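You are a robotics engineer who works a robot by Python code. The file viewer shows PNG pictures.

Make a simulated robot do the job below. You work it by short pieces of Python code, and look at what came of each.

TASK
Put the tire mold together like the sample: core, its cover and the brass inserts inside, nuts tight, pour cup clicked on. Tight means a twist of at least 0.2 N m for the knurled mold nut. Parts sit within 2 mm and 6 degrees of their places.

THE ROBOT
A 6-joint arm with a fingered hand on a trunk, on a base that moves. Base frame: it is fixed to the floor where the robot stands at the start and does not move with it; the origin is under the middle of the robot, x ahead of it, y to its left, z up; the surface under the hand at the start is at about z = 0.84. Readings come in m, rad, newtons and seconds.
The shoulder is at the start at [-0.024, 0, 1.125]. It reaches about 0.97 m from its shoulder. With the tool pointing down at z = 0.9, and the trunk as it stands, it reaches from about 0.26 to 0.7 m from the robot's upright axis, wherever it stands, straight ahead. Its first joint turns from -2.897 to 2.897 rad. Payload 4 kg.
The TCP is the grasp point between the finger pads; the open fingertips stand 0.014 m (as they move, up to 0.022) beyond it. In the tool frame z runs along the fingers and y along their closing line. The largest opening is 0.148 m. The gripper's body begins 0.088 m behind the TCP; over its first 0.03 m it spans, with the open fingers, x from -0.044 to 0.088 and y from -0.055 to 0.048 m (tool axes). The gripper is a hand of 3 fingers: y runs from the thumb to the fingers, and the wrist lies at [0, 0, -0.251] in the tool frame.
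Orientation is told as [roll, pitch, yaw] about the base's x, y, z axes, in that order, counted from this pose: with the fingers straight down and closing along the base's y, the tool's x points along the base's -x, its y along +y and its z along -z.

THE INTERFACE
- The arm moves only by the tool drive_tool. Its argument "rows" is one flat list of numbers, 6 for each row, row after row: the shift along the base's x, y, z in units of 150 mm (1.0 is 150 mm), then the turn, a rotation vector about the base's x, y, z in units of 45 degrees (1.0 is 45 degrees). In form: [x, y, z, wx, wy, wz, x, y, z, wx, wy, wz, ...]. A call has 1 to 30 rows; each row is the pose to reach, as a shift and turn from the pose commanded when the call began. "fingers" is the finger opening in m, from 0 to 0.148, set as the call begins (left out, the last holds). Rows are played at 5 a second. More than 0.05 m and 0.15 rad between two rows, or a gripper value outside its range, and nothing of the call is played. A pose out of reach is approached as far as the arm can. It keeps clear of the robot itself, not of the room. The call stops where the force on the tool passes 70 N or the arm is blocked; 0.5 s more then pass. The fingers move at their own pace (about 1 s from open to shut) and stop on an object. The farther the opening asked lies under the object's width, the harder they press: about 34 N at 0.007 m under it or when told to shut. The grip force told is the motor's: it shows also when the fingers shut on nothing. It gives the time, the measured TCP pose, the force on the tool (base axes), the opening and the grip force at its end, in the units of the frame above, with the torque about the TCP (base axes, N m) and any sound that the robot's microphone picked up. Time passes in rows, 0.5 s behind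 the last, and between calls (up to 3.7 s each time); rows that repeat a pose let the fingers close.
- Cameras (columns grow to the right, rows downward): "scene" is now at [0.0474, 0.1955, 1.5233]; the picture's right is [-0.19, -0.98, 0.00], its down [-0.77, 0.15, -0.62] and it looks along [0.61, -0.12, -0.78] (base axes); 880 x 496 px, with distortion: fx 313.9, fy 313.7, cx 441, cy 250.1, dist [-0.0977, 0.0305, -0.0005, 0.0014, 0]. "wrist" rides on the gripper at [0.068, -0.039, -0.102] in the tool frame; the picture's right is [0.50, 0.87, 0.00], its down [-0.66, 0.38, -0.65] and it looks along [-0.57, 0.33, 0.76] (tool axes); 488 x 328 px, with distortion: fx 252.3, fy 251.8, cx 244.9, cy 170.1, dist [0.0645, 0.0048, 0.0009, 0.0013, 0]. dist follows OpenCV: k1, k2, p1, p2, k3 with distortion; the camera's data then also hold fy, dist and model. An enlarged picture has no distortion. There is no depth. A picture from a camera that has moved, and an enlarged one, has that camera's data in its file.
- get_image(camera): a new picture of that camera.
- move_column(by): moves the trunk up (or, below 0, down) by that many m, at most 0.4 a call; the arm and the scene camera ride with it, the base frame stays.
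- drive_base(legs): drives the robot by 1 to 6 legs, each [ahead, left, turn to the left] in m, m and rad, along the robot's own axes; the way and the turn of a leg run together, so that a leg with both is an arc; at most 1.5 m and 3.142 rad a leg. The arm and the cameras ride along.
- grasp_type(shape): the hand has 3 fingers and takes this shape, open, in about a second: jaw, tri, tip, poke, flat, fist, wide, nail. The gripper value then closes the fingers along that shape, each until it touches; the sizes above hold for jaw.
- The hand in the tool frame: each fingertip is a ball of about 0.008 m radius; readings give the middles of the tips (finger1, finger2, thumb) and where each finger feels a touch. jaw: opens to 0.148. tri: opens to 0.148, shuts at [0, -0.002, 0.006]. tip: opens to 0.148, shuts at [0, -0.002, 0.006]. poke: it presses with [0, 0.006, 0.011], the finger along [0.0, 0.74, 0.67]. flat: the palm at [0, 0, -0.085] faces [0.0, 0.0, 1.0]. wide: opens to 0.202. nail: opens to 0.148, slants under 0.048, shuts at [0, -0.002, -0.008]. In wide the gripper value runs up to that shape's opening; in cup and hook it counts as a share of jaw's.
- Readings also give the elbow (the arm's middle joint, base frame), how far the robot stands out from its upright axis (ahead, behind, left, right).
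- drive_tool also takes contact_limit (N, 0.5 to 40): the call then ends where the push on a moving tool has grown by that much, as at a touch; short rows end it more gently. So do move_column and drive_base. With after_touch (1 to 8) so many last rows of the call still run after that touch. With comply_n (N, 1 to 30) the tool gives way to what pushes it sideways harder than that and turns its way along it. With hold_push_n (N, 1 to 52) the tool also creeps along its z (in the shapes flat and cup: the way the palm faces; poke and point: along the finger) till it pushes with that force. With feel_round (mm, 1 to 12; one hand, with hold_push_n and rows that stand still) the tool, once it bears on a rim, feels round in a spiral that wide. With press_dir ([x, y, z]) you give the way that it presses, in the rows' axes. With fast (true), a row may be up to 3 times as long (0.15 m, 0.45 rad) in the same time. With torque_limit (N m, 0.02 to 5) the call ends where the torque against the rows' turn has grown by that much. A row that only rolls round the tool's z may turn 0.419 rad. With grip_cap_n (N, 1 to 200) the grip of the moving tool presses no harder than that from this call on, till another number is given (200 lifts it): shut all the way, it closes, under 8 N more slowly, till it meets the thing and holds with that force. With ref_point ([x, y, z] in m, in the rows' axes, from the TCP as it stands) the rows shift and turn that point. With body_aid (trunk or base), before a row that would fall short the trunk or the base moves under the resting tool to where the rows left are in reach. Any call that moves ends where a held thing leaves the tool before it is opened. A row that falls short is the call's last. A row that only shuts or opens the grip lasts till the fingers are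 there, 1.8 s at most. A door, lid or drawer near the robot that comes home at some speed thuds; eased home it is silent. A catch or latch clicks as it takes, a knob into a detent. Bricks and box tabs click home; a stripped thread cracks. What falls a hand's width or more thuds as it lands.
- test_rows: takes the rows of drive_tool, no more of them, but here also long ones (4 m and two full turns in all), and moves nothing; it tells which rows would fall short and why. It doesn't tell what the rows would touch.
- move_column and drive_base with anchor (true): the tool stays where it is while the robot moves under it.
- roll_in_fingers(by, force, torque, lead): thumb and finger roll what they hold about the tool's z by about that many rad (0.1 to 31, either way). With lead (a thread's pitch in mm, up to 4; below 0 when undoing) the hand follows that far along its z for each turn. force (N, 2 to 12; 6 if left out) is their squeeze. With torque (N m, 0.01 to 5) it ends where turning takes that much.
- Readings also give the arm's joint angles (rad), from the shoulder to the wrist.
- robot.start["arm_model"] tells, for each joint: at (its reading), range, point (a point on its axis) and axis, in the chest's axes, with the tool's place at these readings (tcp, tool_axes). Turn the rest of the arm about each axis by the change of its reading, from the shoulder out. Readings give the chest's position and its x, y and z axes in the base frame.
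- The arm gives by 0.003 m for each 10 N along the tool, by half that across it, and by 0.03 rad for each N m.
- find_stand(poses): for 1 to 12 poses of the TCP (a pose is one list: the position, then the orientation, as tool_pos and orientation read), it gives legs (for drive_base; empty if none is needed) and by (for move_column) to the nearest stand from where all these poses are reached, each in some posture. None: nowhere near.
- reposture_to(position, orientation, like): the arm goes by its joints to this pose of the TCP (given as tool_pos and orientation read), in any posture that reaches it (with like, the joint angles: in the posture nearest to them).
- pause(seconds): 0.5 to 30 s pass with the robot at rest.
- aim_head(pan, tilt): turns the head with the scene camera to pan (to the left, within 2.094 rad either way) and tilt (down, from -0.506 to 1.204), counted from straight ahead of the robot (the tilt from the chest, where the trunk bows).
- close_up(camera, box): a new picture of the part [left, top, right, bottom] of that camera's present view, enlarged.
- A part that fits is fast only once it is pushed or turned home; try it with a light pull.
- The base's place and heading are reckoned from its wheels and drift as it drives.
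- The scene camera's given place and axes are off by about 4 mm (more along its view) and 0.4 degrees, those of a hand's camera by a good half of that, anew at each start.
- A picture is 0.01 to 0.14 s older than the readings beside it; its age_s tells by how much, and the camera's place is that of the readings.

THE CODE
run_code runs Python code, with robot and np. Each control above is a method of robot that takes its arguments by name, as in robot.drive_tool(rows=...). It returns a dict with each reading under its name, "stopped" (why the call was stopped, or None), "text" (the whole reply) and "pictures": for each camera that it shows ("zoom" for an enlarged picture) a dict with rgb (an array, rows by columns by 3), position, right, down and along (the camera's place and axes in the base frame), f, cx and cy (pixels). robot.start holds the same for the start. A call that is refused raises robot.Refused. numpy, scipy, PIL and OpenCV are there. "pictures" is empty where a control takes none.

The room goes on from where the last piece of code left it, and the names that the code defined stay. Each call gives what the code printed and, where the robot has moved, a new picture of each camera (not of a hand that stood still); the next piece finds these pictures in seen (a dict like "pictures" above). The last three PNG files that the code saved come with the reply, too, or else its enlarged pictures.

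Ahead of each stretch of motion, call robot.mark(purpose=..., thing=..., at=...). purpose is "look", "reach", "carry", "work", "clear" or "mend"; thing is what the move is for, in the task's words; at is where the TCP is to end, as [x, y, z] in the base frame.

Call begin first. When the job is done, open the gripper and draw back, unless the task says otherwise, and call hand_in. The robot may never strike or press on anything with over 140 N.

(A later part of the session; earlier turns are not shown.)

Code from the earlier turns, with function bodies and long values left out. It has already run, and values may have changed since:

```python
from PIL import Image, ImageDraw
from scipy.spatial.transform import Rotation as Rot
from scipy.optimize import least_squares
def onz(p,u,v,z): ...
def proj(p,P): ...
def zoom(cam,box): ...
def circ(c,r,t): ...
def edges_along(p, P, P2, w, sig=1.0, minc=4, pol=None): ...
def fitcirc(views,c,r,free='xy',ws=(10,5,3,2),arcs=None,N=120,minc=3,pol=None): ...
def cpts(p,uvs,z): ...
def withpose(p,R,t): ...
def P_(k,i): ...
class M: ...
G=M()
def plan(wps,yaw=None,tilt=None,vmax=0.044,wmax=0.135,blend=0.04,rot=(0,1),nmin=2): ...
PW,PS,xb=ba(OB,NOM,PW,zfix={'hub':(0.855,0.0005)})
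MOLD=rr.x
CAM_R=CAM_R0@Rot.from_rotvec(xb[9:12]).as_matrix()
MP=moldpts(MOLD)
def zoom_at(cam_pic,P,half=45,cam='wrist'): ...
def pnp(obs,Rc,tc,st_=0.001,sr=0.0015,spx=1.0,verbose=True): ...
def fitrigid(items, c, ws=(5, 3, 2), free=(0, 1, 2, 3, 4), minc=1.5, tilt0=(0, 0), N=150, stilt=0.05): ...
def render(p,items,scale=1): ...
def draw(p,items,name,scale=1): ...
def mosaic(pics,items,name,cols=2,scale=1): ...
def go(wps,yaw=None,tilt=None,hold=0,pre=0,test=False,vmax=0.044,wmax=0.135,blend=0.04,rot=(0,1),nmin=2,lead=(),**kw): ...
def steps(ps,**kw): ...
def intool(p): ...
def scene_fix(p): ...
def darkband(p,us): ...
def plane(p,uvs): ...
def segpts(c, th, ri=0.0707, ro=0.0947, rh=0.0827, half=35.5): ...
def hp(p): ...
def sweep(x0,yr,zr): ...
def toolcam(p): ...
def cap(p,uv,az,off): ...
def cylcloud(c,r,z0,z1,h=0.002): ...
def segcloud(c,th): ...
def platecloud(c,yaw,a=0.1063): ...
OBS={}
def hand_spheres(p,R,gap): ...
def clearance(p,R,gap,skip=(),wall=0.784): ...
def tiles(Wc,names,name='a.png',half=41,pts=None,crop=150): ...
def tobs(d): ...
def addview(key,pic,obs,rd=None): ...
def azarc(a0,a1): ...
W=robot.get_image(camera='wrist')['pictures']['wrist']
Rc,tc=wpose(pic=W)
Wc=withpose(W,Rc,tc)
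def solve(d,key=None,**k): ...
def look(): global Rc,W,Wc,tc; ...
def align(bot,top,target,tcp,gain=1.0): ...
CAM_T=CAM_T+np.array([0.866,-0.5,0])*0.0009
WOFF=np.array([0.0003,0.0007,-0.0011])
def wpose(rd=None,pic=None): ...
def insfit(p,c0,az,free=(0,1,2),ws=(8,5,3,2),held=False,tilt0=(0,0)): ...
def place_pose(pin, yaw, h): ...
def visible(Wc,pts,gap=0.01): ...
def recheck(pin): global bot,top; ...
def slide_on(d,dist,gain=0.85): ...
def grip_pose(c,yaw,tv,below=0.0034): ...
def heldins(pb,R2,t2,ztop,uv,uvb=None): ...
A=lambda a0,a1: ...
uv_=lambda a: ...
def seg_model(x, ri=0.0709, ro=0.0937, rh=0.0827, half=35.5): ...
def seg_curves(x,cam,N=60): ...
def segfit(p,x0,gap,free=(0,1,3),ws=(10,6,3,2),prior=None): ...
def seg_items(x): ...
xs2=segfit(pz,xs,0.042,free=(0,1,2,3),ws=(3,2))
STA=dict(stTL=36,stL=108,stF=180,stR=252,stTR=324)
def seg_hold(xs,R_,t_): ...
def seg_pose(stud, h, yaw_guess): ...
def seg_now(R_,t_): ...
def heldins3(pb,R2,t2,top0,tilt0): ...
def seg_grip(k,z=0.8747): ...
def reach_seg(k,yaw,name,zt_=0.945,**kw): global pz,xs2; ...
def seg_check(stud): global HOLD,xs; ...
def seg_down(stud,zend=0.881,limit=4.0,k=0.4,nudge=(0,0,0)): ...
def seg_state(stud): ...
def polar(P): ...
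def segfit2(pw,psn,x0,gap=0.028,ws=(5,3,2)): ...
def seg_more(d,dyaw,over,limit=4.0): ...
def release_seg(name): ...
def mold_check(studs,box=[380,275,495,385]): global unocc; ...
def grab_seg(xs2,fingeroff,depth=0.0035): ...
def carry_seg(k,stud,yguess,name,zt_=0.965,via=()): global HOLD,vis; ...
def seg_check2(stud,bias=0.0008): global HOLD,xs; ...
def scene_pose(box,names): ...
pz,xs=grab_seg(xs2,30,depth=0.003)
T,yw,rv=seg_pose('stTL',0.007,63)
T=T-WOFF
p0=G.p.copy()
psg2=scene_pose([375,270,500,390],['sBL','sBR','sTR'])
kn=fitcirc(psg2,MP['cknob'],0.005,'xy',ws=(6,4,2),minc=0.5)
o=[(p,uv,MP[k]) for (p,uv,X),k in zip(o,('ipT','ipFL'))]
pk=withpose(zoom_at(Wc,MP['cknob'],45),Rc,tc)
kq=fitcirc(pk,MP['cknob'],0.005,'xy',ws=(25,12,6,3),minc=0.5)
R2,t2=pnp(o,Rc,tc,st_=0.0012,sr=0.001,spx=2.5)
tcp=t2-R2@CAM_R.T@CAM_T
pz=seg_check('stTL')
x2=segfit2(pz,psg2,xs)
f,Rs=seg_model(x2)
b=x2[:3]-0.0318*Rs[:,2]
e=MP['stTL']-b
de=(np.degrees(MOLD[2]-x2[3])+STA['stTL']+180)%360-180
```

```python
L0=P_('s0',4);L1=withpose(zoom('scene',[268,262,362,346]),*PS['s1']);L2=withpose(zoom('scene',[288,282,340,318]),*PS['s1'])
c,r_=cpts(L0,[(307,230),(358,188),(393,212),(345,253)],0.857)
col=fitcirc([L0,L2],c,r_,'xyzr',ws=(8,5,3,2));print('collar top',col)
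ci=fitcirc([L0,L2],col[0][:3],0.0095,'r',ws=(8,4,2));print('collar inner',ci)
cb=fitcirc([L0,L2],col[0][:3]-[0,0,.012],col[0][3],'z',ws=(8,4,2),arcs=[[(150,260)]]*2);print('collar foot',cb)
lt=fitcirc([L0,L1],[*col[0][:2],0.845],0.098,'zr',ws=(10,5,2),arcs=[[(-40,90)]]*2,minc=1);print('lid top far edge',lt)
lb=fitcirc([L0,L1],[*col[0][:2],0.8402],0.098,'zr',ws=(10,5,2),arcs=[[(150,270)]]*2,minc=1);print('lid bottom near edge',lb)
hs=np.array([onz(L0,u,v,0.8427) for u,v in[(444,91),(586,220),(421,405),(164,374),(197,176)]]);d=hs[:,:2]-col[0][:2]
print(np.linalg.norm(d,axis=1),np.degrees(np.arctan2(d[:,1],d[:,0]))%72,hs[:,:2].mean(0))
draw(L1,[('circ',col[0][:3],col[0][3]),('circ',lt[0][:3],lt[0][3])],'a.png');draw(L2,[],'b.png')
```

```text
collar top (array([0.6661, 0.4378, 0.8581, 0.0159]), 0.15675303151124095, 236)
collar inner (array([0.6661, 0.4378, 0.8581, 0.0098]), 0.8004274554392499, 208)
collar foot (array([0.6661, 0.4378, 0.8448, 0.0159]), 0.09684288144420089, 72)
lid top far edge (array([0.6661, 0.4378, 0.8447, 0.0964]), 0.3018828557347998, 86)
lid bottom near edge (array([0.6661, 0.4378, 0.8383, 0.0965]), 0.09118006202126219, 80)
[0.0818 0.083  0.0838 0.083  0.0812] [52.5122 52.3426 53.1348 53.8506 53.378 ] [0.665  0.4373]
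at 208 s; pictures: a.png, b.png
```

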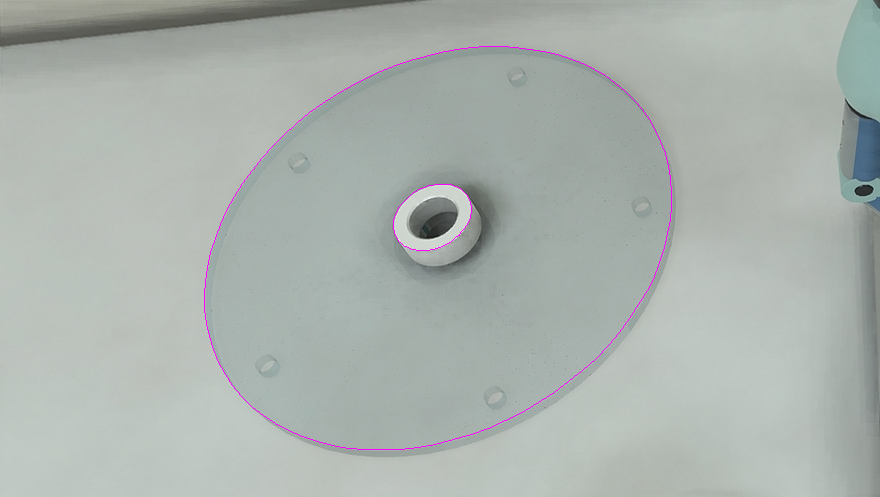

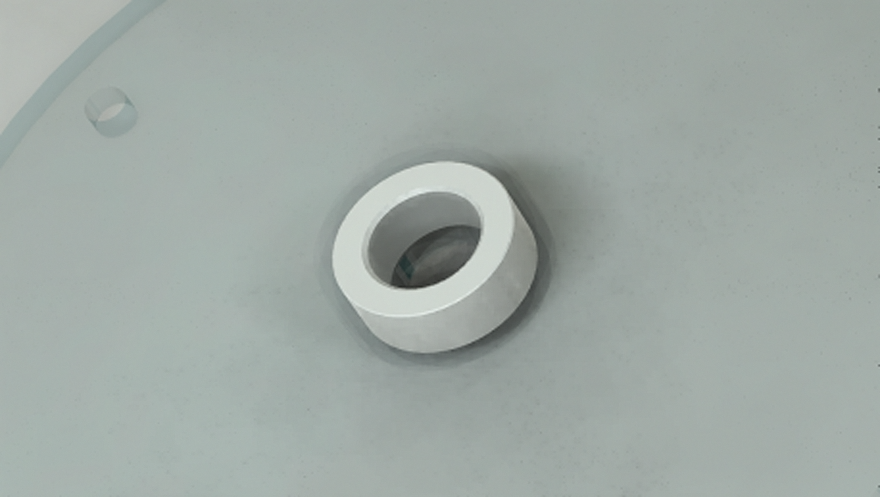

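```python
release_seg('mold segment 5')
LC=np.array([0.6655,0.4375]);c=LC-WOFF[:2]
robot.mark(purpose='reach',thing='clear lid',at=[float(c[0]),float(c[1]),0.863])
r=go([[*G.p[:2],0.94],[*c,0.94],[*c,0.869]],yaw=59,tilt=[0,0,0],fingers=0.039,blend=0.04,hold=1,rot=(0.1,0.8))
look()
pa=withpose(zoom('wrist',[185,105,307,187]),Rc,tc)
x,e,n,ln=fitrigid([(pa,0,0.016,azarc(-40,40)+azarc(80,140)+azarc(220,280)),(pa,-0.0133,0.016,azarc(-35,35))],[*LC,0.8595],ws=(20,10,5,3,2),free=(0,1,2));print(x,e,n)
draw(pa,ln,'b.png',1.5)
mold_check(['stTR','stR','stF','stL','stTL'])
```

```text
t 209.7 pos [0.6125, 0.2015, 0.926] ori [0.023, 0.032, 1.07] F [-0.8, -0.5, -0.3] T [0.0, -0.01, 0.01] gap 0.0309 grip 0.1 stop None
    fingertips: [[0.0212, 0.0126, 0.0058], [-0.02, 0.0118, 0.006], [-0.0008, -0.0243, 0.0062]] | joint angles: [-0.438, 0.475, 0.0, 1.838, -0.082, 0.752, -2.143] | joints allow a turn about the tool's z of: [5.061, -0.873]
    cmd [0.6124 0.2019 0.9267] 61.51 fused-cmd mm [-0.4 -0.7 -0.9]
t 212.2 pos [0.6664, 0.4364, 0.8674] ori [0.002, 0.003, 1.032] F [0.0, 1.2, 0.4] T [-0.01, 0.0, 0.0] gap 0.0379 grip 0.1 stop None
    fingertips: [[0.0237, 0.0137, 0.0068], [-0.0241, 0.0134, 0.0062], [0.0003, -0.0285, 0.0059]] | joint angles: [-0.728, 0.974, 0.0, 1.059, -0.103, 1.014, -1.827] | joints allow a turn about the tool's z of: [4.712, -1.047]
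    cmd [0.6652 0.4368 0.869 ] 59 n 11 fused-cmd mm [ 0.4 -0.3 -1.4]
[0.6672 0.4403 0.8577 0.     0.    ] 0.13180726006980475 114
knob off [ 0.5515 -0.4114]
at 212 s; pictures: scene, wrist, b.png, c.png
```

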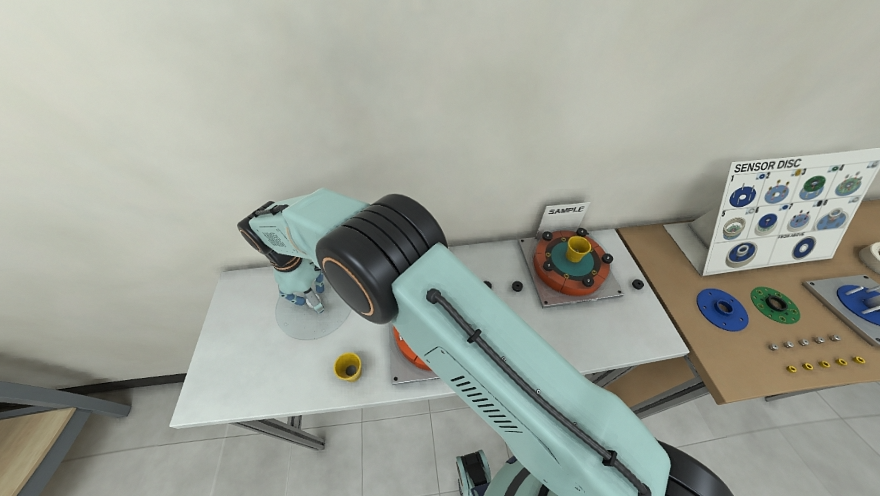

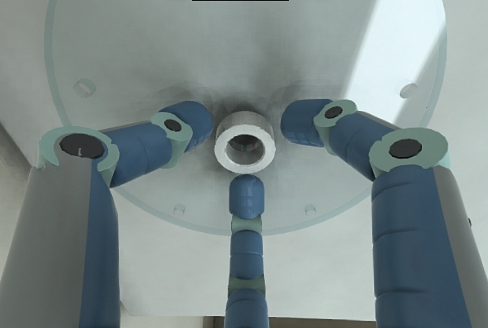

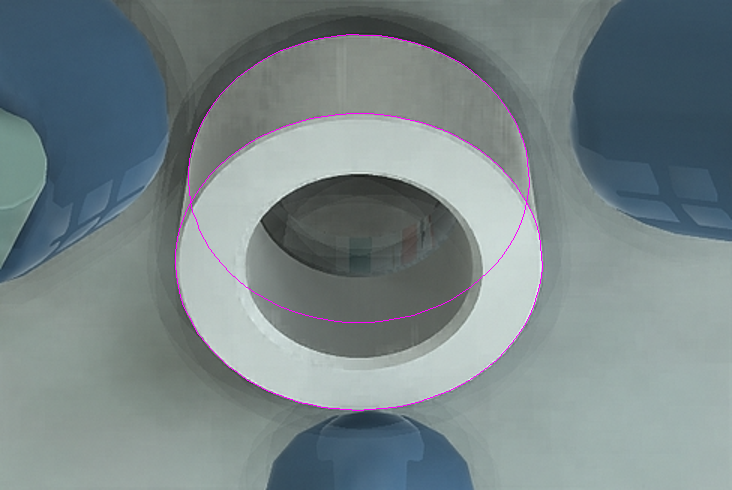

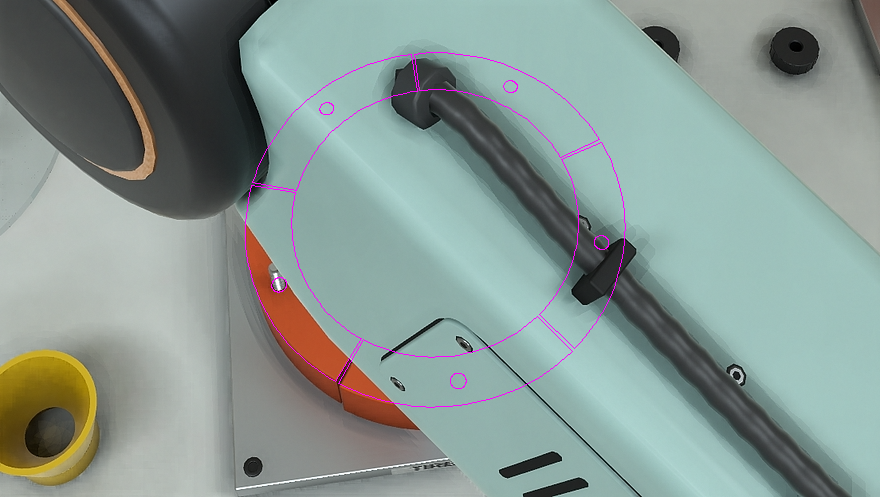

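```python
import inspect
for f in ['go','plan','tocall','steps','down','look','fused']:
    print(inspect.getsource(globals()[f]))
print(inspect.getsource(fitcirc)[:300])
look()
Image.fromarray(W['rgb']).resize((976,656),Image.LANCZOS).save('a.png')
S=robot.get_image(camera='scene')['pictures']['scene']
Image.fromarray(S['rgb']).resize((1320,744),Image.LANCZOS).save('b.png')
```

```text
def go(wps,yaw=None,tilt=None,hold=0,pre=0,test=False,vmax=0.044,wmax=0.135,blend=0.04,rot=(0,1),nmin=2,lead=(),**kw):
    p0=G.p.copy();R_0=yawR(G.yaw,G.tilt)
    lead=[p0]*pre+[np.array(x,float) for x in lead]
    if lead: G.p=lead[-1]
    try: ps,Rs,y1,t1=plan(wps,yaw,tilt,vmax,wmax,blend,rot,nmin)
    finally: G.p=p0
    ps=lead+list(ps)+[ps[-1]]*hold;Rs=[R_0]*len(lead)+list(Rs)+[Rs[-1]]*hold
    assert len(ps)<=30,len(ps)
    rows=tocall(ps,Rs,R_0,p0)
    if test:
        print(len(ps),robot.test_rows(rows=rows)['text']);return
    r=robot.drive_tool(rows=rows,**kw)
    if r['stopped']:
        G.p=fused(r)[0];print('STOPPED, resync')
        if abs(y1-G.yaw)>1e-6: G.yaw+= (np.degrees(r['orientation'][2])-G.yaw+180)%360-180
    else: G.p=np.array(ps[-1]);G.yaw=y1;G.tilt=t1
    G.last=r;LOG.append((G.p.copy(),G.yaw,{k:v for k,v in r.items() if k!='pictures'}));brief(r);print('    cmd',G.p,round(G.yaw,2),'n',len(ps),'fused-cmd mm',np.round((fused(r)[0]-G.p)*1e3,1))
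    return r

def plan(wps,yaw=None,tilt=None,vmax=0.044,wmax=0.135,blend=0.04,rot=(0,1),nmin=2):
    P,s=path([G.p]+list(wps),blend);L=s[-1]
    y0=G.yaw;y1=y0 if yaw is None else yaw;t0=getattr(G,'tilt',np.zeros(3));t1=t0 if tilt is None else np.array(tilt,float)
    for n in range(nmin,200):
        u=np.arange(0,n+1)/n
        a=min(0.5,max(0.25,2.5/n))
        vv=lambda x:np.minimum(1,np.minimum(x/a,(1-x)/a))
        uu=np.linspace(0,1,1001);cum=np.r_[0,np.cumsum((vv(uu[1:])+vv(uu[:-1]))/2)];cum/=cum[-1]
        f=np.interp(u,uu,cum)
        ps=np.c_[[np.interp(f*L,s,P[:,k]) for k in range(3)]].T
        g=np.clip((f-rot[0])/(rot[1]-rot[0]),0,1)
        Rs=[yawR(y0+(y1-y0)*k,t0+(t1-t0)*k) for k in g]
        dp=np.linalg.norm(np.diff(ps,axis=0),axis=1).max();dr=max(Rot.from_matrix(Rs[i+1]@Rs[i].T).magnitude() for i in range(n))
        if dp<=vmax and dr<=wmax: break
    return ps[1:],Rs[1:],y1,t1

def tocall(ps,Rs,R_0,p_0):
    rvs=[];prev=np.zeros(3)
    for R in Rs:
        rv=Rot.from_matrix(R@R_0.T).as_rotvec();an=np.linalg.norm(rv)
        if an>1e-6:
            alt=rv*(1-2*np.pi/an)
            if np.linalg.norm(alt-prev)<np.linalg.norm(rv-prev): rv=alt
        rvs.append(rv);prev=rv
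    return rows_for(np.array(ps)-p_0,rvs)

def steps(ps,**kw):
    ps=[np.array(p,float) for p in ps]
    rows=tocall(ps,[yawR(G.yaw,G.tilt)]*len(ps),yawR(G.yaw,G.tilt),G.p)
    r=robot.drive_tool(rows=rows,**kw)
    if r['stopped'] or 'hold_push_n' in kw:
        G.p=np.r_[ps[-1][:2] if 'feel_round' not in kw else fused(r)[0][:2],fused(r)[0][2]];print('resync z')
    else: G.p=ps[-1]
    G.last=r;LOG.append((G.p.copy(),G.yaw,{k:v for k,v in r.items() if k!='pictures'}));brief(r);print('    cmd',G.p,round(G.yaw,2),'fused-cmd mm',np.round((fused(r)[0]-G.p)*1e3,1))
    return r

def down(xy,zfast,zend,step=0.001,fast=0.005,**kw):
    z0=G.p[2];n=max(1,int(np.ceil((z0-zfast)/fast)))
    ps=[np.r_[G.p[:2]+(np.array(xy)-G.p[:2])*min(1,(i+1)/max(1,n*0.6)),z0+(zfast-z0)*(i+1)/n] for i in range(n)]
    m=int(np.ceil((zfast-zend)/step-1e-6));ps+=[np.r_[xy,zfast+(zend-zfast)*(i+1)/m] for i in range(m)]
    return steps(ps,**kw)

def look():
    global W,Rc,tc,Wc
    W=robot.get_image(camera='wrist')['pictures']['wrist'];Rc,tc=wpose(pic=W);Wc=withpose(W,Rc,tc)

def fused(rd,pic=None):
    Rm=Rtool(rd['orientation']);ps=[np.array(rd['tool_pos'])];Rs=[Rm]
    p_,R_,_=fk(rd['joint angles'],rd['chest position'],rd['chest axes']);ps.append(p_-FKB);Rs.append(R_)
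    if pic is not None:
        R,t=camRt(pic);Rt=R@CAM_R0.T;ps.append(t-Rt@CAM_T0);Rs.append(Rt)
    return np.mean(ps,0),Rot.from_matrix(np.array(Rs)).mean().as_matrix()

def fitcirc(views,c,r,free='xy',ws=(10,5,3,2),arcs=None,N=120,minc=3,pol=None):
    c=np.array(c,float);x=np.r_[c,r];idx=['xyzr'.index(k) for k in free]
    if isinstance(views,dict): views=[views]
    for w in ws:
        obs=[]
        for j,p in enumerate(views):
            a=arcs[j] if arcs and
at 212 s; pictures: a.png, b.png
```

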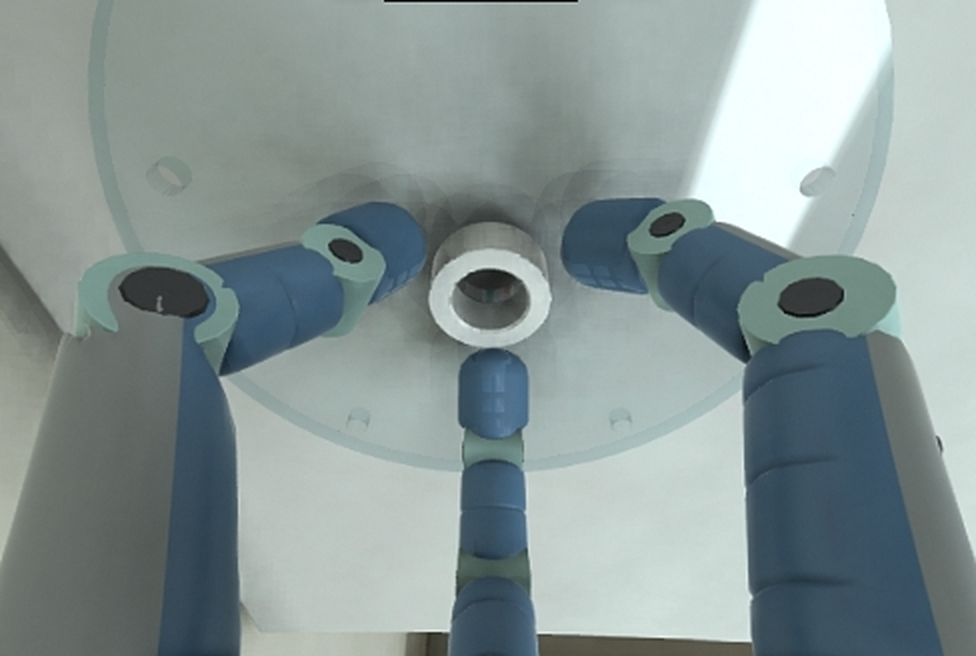

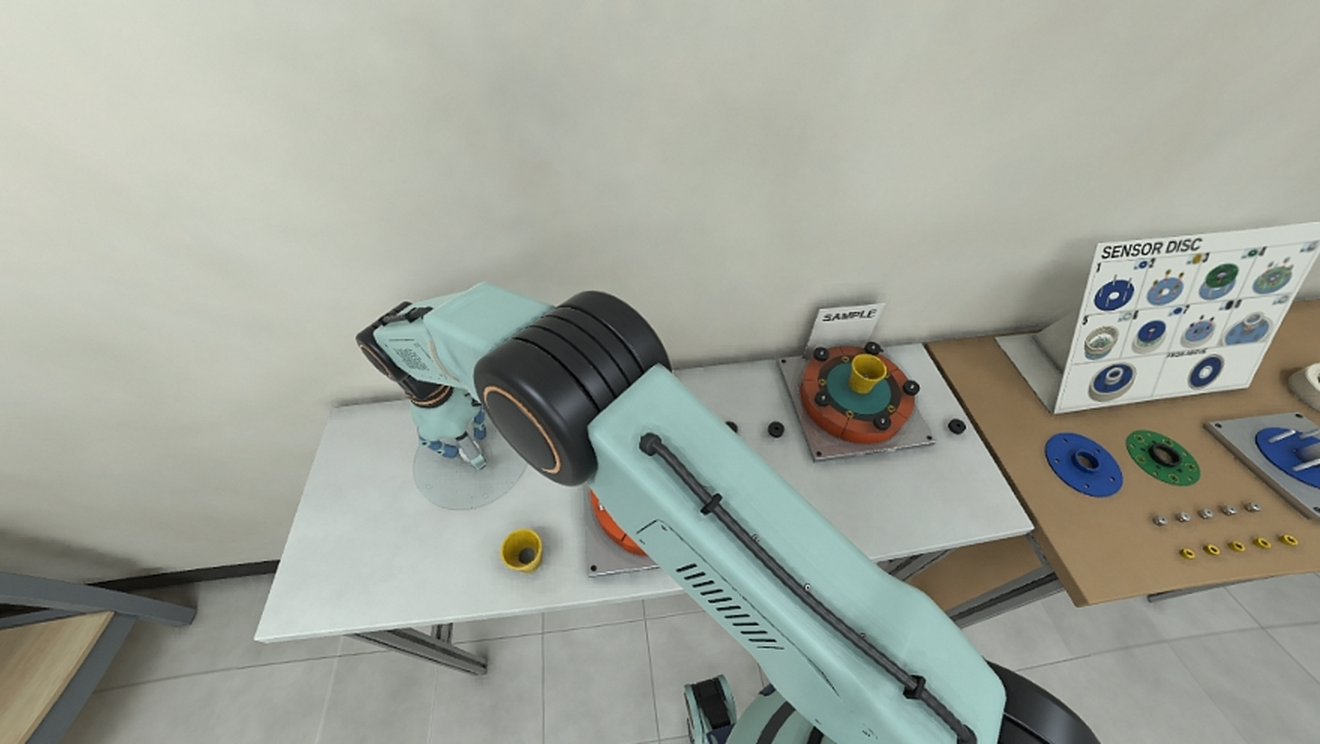

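```python
z=withpose(zoom('wrist',[190,95,305,190]),Rc,tc)
tcp=tc-Rc@CAM_R.T@CAM_T
x,e,n=fitcirc(z,[0.6672,0.4403,0.8577],0.016,'xyz',ws=(8,5,3))
print(x,e,n,tcp,(x[:3]-tcp)*1e3)
x2,e,n=fitcirc(z,x[:3],0.010,'xyr',ws=(8,5,3));print(x2,e,n)
draw(z,[('circ',x[:3],x[3]),('circ',x2[:3],x2[3])],'a.png')
print(G.last['text'])
```

```text
[0.6672 0.4404 0.8576 0.016 ] 0.14139861250638214 118 [0.6655 0.4371 0.8666] [ 1.6524  3.2764 -8.9702]
[0.6672 0.44   0.8576 0.0099] 0.08083020580906312 118
time: 212.2
tool_pos: [0.6664, 0.4364, 0.8674]
orientation: [0.002, 0.003, 1.032]
ft_force: [0.0, 1.2, 0.4]
wrist_torque: [-0.01, 0.0, 0.0]
finger_gap: 0.0379
grip_force: 0.1
shape: tip
fingertips: [[0.0237, 0.0137, 0.0068], [-0.0241, 0.0134, 0.0062], [0.0003, -0.0285, 0.0059]]
joint angles: [-0.728, 0.974, 0.0, 1.059, -0.103, 1.014, -1.827]
elbow: [0.4392, 0.2203, 1.2695]
joints allow a turn about the tool's z of: [4.712, -1.047]
trunk travel left (down, up): [-0.275, 0.042]
robot x, y, heading: [0.1954, 0.0004, 0.005]
stands out: [0.534, 0.278, 0.504, 0.26]
chest position: [0.1414, -0.0001, 1.1297]
chest axes: [[0.9912, -0.0014, -0.1323], [0.0014, 1.0, 0.0], [0.1323, -0.0002, 0.9912]]
head pan, tilt: [-0.19, 0.897]
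at 212 s; pictures: a.png
```

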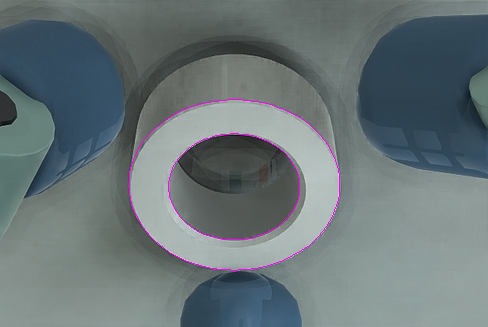

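```python
robot.mark(purpose='reach',thing='clear lid',at=[0.6668,0.4398,0.862])
xy=G.p[:2]+np.array([0.0015,0.0031])
r=steps([np.r_[G.p[:2]+np.array([0.001,0.002]),0.8685],np.r_[xy,0.867],np.r_[xy,0.8655],np.r_[xy,0.8645],np.r_[xy,0.8637],np.r_[xy,0.8630],np.r_[xy,0.8625]],contact_limit=2)
look()
z=withpose(zoom('wrist',[190,95,305,190]),Rc,tc)
tcp=tc-Rc@CAM_R.T@CAM_T
x,e,n=fitcirc(z,[0.6672,0.4403,0.8577],0.016,'xyz',ws=(8,5,3))
print(x,e,n,tcp,(x[:3]-tcp)*1e3)
draw(z,[('circ',x[:3],x[3])],'a.png')
```

```text
t 213.8 pos [0.6678, 0.4387, 0.8625] ori [0.001, 0.002, 1.024] F [0.9, -0.2, 0.7] T [0.01, 0.0, 0.01] gap 0.0379 grip 0.0 stop None
    fingertips: [[0.0237, 0.0137, 0.0068], [-0.0241, 0.0134, 0.0062], [0.0003, -0.0285, 0.0059]] | joint angles: [-0.73, 0.991, 0.0, 1.038, -0.103, 1.016, -1.815] | joints allow a turn about the tool's z of: [4.712, -1.047]
    cmd [0.6667 0.4399 0.8625] 59 fused-cmd mm [ 0.3 -0.4  0.4]
[0.6676 0.44   0.8573 0.016 ] 0.2073312083991994 119 [0.6668 0.4401 0.8618] [ 0.7174 -0.1261 -4.4335]
at 214 s; pictures: scene, wrist, a.png
```

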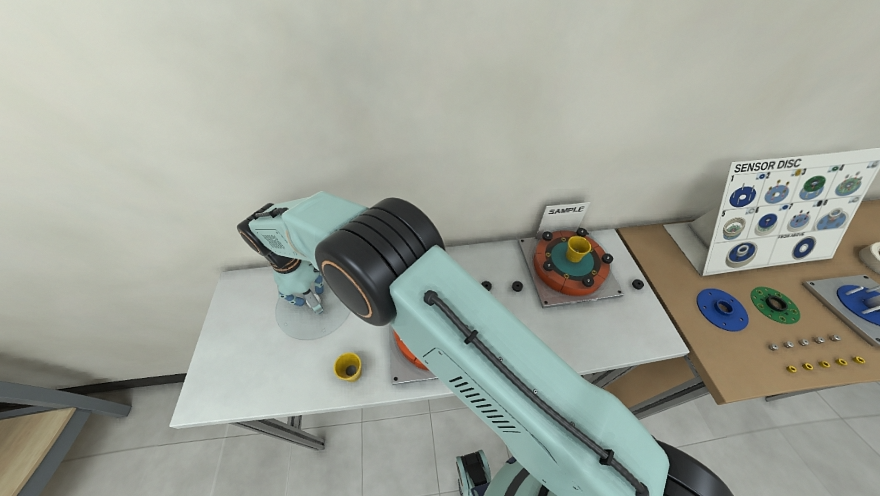

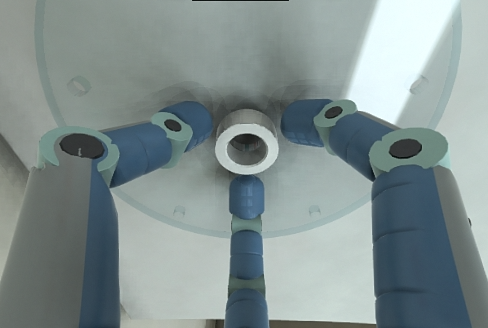

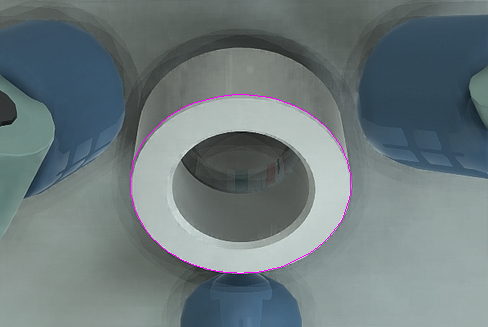

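```python
xy=G.p[:2]+np.array([0.0004,0.0])
r=steps([np.r_[xy,0.8619],np.r_[xy,0.8614],np.r_[xy,0.8610]],contact_limit=2)
if r['stopped']: G.p[2]+=0.0003
r=steps([G.p]*4,fingers=0.0,grip_cap_n=16)
look()
z=withpose(zoom('wrist',[190,95,305,190]),Rc,tc)
tcp=tc-Rc@CAM_R.T@CAM_T
x,e,n=fitcirc(z,[0.6672,0.4403,0.8577],0.016,'xyz',ws=(8,5,3))
print(x,e,n,tcp,(x[:3]-tcp)*1e3)
draw(z,[('circ',x[:3],x[3])],'a.png')
```

```text
resync z
t 215.3 pos [0.6682, 0.4393, 0.8612] ori [0.001, 0.002, 1.024] F [-1.1, 0.7, 1.0] T [0.03, 0.0, 0.02] gap 0.0383 grip 0.2 stop stopped in row 3: the force on the tool changed by as much as was asked; the commanded pose now lies on the row's line, as far along as the tool got
    fingertips: [[0.0237, 0.0137, 0.0068], [-0.0241, 0.0134, 0.0062], [0.0003, -0.0285, 0.0059]] | joint angles: [-0.728, 0.997, 0.0, 1.035, -0.103, 1.016, -1.817] | joints allow a turn about the tool's z of: [4.712, -1.047] | stopped in row 3: the force on the tool changed by as much as was asked; the commanded pose now lies on the row's line, as far along as the tool got
    cmd [0.6671 0.4399 0.8607] 59 fused-cmd mm [ 0.3 -0.6  0. ]
t 216.8 pos [0.6681, 0.4393, 0.8609] ori [0.001, 0.002, 1.024] F [-0.4, -0.3, 0.3] T [0.01, 0.01, 0.04] gap 0.0261 grip 10.9 stop None
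    mean force: [0.05, -0.02, 0.47] | fingertips: [[0.0189, 0.0105, 0.0058], [-0.0184, 0.01, 0.0062], [-0.0002, -0.0202, 0.0061]] | touch: [[0.0137, 0.0084, 0.0064], [-0.0136, 0.0075, 0.0058], [0.0006, -0.0149, 0.0064]] | joint angles: [-0.728, 0.997, 0.0, 1.035, -0.103, 1.016, -1.819] | joints allow a turn about the tool's z of: [4.712, -1.047]
    cmd [0.6671 0.4399 0.861 ] 59 fused-cmd mm [ 0.3 -0.6 -0.4]
[0.6677 0.4401 0.8576 0.016 ] 0.13482471491755763 104 [0.6678 0.44   0.8598] [-0.0617  0.0385 -2.1141]
at 217 s; pictures: scene, wrist, a.png
```

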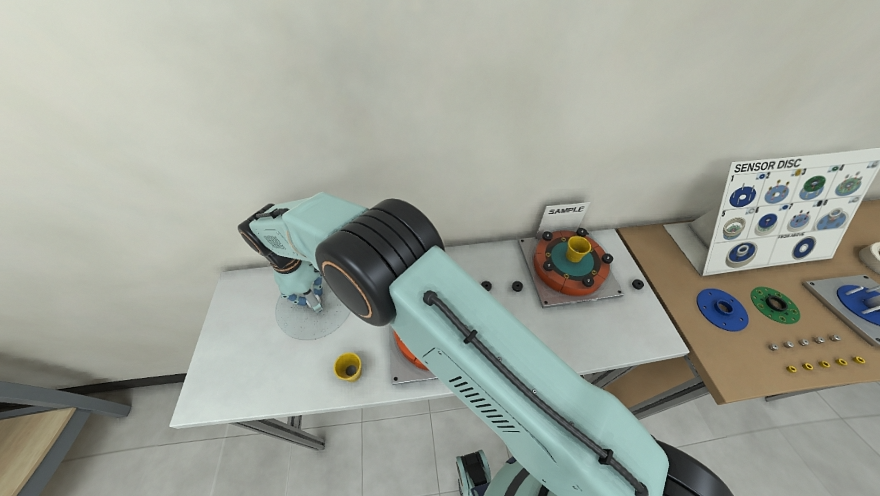

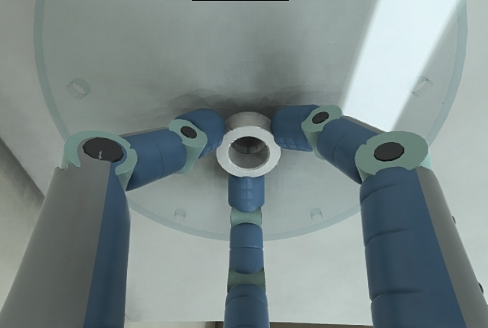

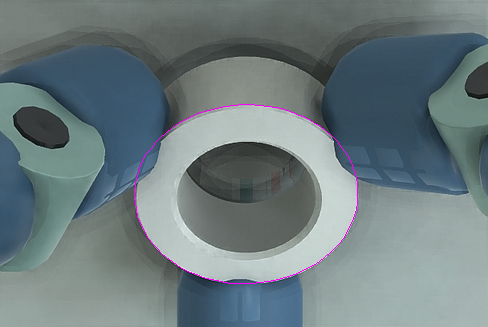

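```python
LC=x[:3].copy()
hs=[(78,87),(418,88),(180,214),(316,214)]
HZ=[];ims=[]
for (u,v) in hs:
    zz=withpose(zoom('wrist',[u-41,v-28,u+41,v+27]),Rc,tc);HZ.append(zz);ims.append(zz['rgb'])
print(ims[0].shape)
from PIL import ImageOps
out=Image.new('RGB',(976,656))
for j,im in enumerate(ims): out.paste(ImageOps.autocontrast(Image.fromarray(im)),((j%2)*488,(j//2)*328))
out.save('a.png')
```

```text
(327, 488, 3)
at 217 s; pictures: a.png
```

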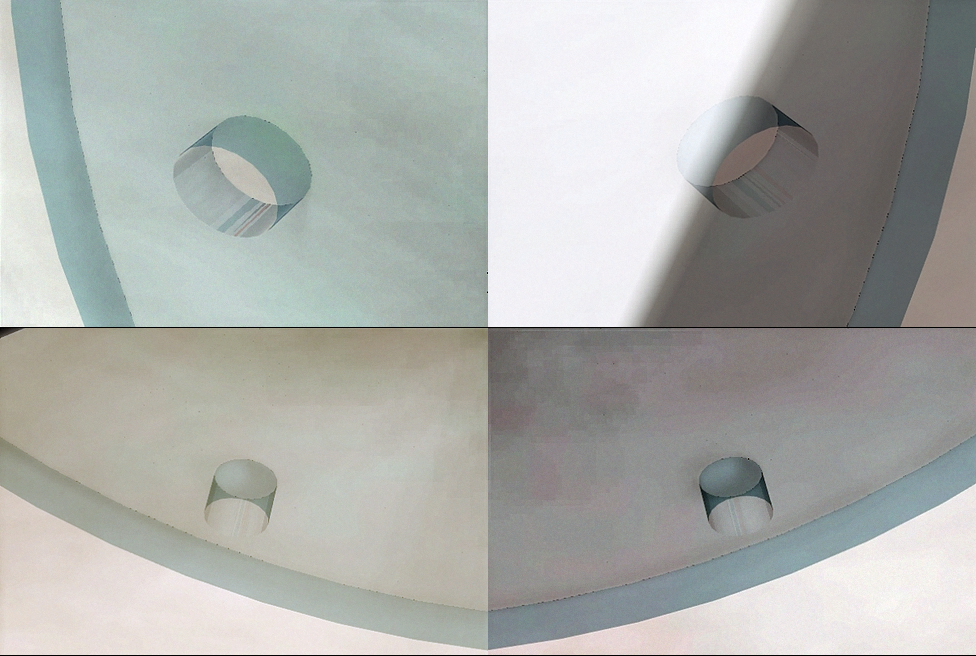

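```python
clicks={0:((262,161),(226,192)),1:((728-488,141),(766-488,172)),2:((246,479-328),(237,518-328)),3:((731-488,477-328),(740-488,515-328))}
HB=[];HT=[]
for j,(b,t) in clicks.items():
    pb=onz(HZ[j],*b,0.8402);pt=onz(HZ[j],*t,0.8462)
    xb,eb,nb=fitcirc(HZ[j],pb,0.0037,'xyr',ws=(6,4,2),minc=0.5);xt,et,nt=fitcirc(HZ[j],pt,0.0037,'xyr',ws=(6,4,2),minc=0.5)
    HB.append(xb);HT.append(xt)
    for xx,e_,n_ in((xb,eb,nb),(xt,et,nt)):
        d=xx[:2]-LC[:2];print(j,np.round(xx*1e3,1),round(e_,2),n_,'r',round(np.linalg.norm(d)*1e3,2),'ang',round(np.degrees(np.arctan2(d[1],d[0]))%72,2))
mosaic(HZ,[[('circ',b[:3],b[3]),('circ',t[:3],t[3])] for b,t in zip(HB,HT)],'a.png')
```

```text
0 [744.8 412.1 840.2   3.7] 0.23 116 r 82.0 ang 52.09
0 [744.8 412.1 846.2   3.7] 0.16 114 r 81.98 ang 52.05
1 [589.6 414.7 840.2   3.7] 0.21 115 r 82.12 ang 53.99
1 [589.6 414.7 846.2   3.7] 0.23 97 r 82.09 ang 54.03
2 [716.7 503.8 840.2   3.7] 0.18 112 r 80.4 ang 52.48
2 [716.6 503.7 846.2   3.7] 0.16 103 r 80.29 ang 52.44
3 [620.7 505.5 840.2   3.7] 0.14 107 r 80.58 ang 53.68
3 [620.7 505.4 846.2   3.7] 0.15 112 r 80.47 ang 53.69
at 217 s; pictures: a.png
```

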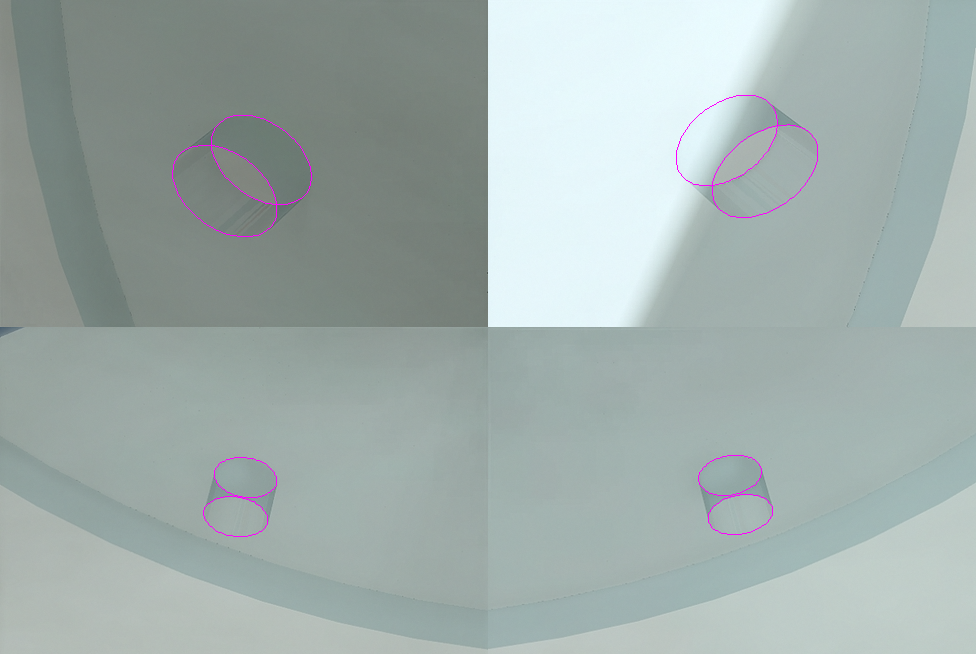

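```python
LID_CAM=dict(HB=[(b[:3]-tc)@Rc for b in HB],HT=[(b[:3]-tc)@Rc for b in HT],C=(LC-tc)@Rc,R=Rc.copy(),t=tc.copy())
tgt=np.r_[MOLD[:2]-WOFF[:2],0.934]
robot.mark(purpose='carry',thing='clear lid',at=[float(tgt[0]),float(tgt[1]),0.9035])
p0=G.p.copy()
r=go([p0+[0,0,0.06],[0.62,0.335,0.958],np.r_[tgt[:2]+[0.005,0.012],0.955],tgt],yaw=39,lead=[p0+[0,0,0.002],p0+[0,0,0.006],p0+[0,0,0.013]],vmax=0.028,blend=0.035,rot=(0.15,0.85),hold=2)
look()
Image.fromarray(W['rgb']).resize((976,656),Image.LANCZOS).save('a.png')
```

```text
t 221.6 pos [0.5377, 0.1534, 0.9329] ori [0.002, 0.001, 0.68] F [0.1, 0.4, -1.9] T [-0.04, 0.01, -0.01] gap 0.0268 grip 16.1 stop None
    mean force: [0.07, 0.08, -2.13] | fingertips: [[0.0176, 0.0108, 0.0066], [-0.0179, 0.0095, 0.0044], [-0.0004, -0.02, 0.0052]] | touch: [[0.0138, 0.0095, 0.0067], [-0.013, 0.0071, 0.0049], [0.0003, -0.0154, 0.0045]] | joint angles: [-0.407, 0.278, 0.0, 2.175, -0.093, 0.572, -1.77] | joints allow a turn about the tool's z of: [4.712, -1.222]
    cmd [0.5385 0.1536 0.934 ] 39 n 23 fused-cmd mm [-1.  -0.2 -1. ]
at 222 s; pictures: scene, wrist, a.png
```

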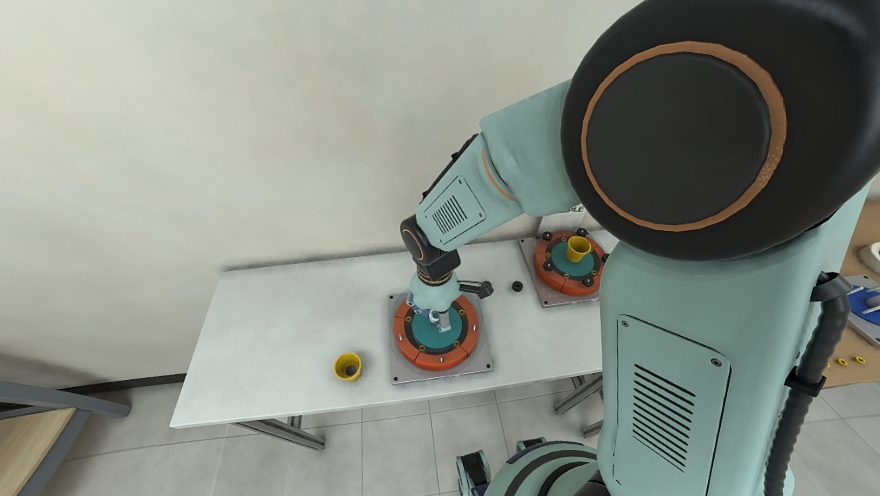

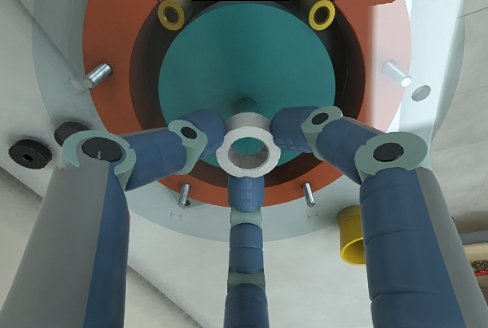

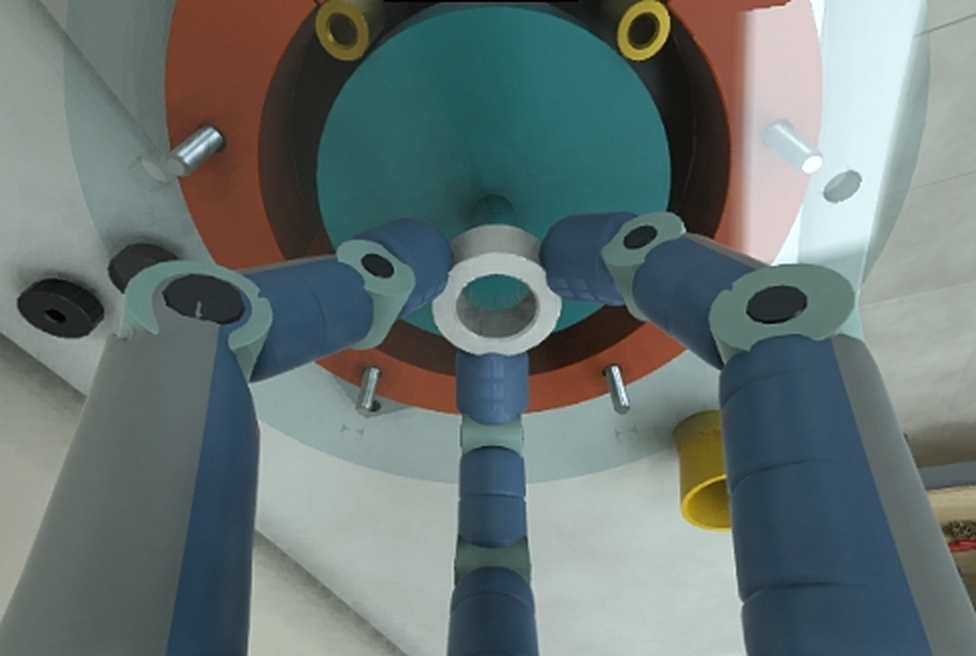

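```python
hs=[(84,82),(412,86),(181,208),(311,208)]
HZ=[];ims=[]
for (u,v) in hs:
    zz=withpose(zoom('wrist',[u-41,v-28,u+41,v+27]),Rc,tc);HZ.append(zz);ims.append(zz['rgb'])
out=Image.new('RGB',(976,656))
for j,im in enumerate(ims): out.paste(Image.fromarray(im),((j%2)*488,(j//2)*328))
out.save('a.png')
sp=withpose(zoom('scene',[380,275,495,385]),*PS['s1'])
Image.fromarray(sp['rgb']).resize((sp['rgb'].shape[1]*2,sp['rgb'].shape[0]*2),Image.BICUBIC).save('b.png')
for j,k in enumerate(['stTR','stF','stTL','stL']): print(k,proj(HZ[j],MP[k]))
```

```text
stTR [[263.4501 162.087 ]]
stF [[219.4147 132.1188]]
stTL [[244.9258 145.7292]]
stL [[250.6679 144.0677]]
at 222 s; pictures: a.png, b.png
```

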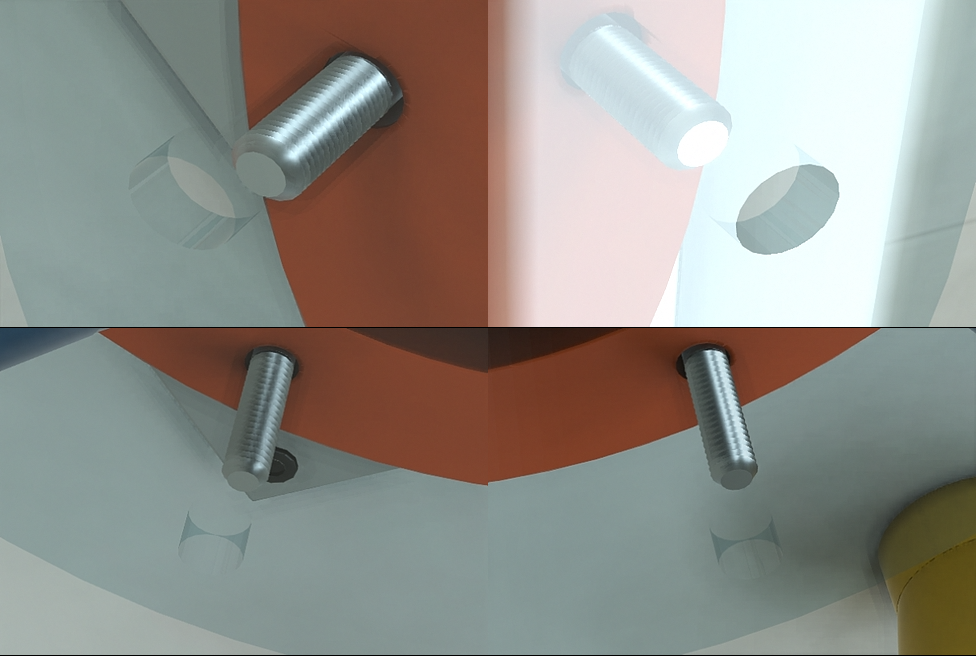

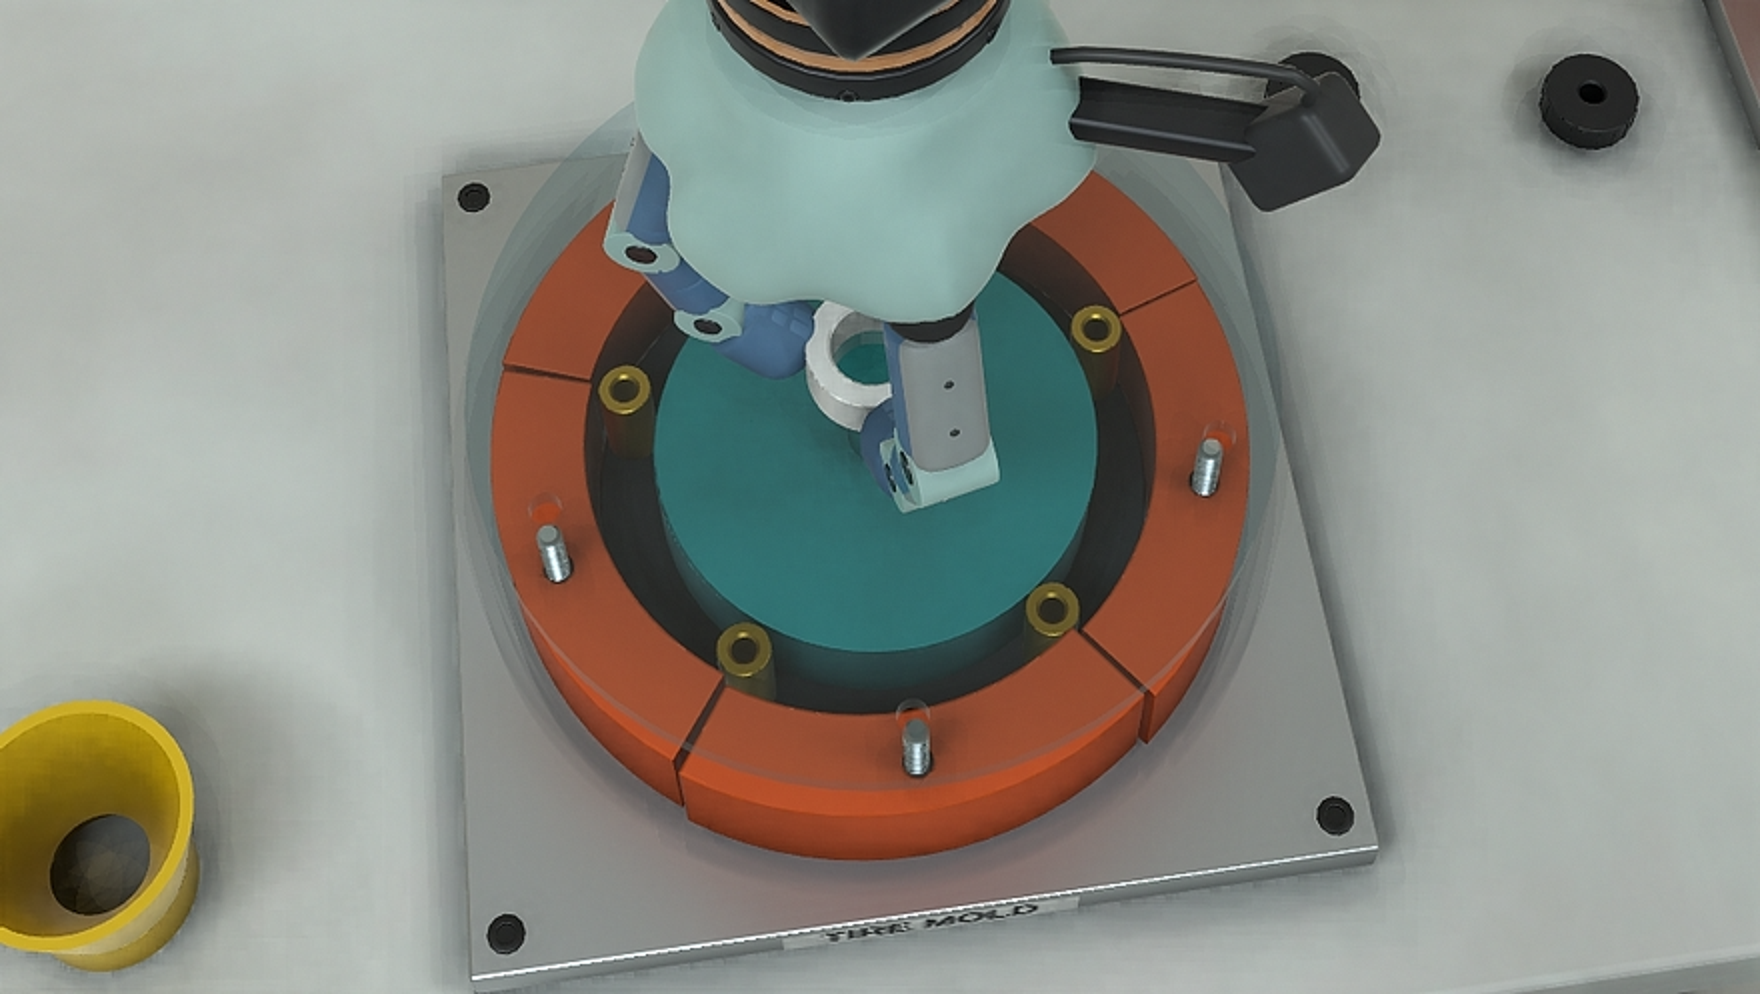

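```python
def lid_items(x,rh=0.0827):
    # x: centre of underside (3), rotvec xy tilt, phi
    R=Rot.from_rotvec([x[3],x[4],0]).as_matrix()
    def ring(c,r): return lambda t: x[:3]+circ(c,r,t)@R.T
    H=[np.r_[rh*np.cos(x[5]+np.radians(72*k)),rh*np.sin(x[5]+np.radians(72*k))] for k in range(5)]
    return H,ring
def lidfit(HZ,zc,x0,ws=(8,5,3,2),kidx=(4,2,0,1),rh=0.0827,hc=0.018,minc=0.4,extra=()):
    x=np.array(list(x0)+[hc],float)
    def curves(x):
        H,ring=lid_items(x,rh);out=[]
        for p,k in zip(HZ,kidx):
            out+=[(p,ring(np.r_[H[k],0],0.0037),60),(p,ring(np.r_[H[k],0.006],0.0037),60)]
        out+=[(zc,ring([0,0,x[6]],0.010),60)]
        return out
    for w in ws:
        obs=[]
        for p,fn,N in curves(x):
            t=np.linspace(0,2*np.pi,N,endpoint=False);e,n,ok=edges_along(p,fn(t),fn(t+1e-3),w,minc=minc);obs.append((t[ok],e[ok],n[ok]))
        def f(y): return np.concatenate([((proj(p,fn(t))-e)*n).sum(1) for (p,fn,N),(t,e,n) in zip(curves(y),obs) if len(t)]+[[(y[6]-hc)/0.001]])
        res=least_squares(f,x,loss='cauchy',f_scale=max(0.5,w/5),x_scale=1e-3);x=res.x
    return x,np.median(np.abs(res.fun)),len(res.fun),[('line',fn(np.linspace(0,2*np.pi,60))) for p,fn,N in curves(x)]
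zc=withpose(zoom('wrist',[190,95,305,190]),Rc,tc)
tcp=tc-Rc@CAM_R.T@CAM_T
# init from clicks on top rims
cl=[(182,207),(788-488,209),(212,560-328),(749-488,561-328)]
kidx=(4,2,0,1)
def f(x):
    H,ring=lid_items(x);R=Rot.from_rotvec([x[3],x[4],0]).as_matrix()
    return np.concatenate([proj(p,x[:3]+R@np.r_[H[k],0.006])[0]-c for p,k,c in zip(HZ,kidx,cl)]+[(x[:2]-tcp[:2])/0.0005])
x0=least_squares(f,np.r_[tcp-[0,0,0.02],0,0,np.radians(33)],x_scale=1e-3).x;print(x0)
xl,e,n,it=lidfit(HZ,zc,x0);print('lid',np.round(xl[:3]*1e3,2),np.degrees(xl[3:6]),xl[6],e,n,'tcp',tcp)
ST=['stTR','stF','stTL','stL'];sc=[(261,174),(702-488,144),(243,481-328),(735-488,479-328)];SO=[]
for p,k,c in zip(HZ,ST,sc):
    xs,e,n=fitcirc(p,onz(p,*c,0.9038),0.002,'xyr',ws=(4,2),minc=0.5);print(k,np.round((xs[:3]-MP[k])*1e3,2),xs[3],e,n);SO.append((p,proj(p,xs[:3])[0],MP[k]));it.append(('circ',xs[:3],xs[3]))
mosaic(HZ,[it]*4,'a.png')
R2,t2=pnp(SO,Rc,tc,st_=0.003,sr=0.01,spx=0.5)
```

```text
[ 0.5382  0.1541  0.9113  0.002  -0.0166  0.5531]
lid [538.39 153.9  911.17] [ 0.0933 -0.533  31.7393] 0.018991131889311324 0.4755604637403342 469 tcp [0.5383 0.1541 0.932 ]
stTR [ 1.05  0.76 -0.04] 0.0019719188470986755 0.12211260938072796 118
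stF [ 0.37  0.94 -0.04] 0.0020060790683741614 0.092948072022245 120
stTL [ 1.02  1.18 -0.04] 0.0019768988517686807 0.11054529277404893 111
stL [ 0.59  1.3  -0.04] 0.0019739390146290402 0.0854601233239382 117
pnp d [-0.65 -0.63 -0.52  0.03 -0.   -0.48] res [ 0.   0.   0.  -0.   0.1  0.  -0.1  0. ]
at 222 s; pictures: a.png
```

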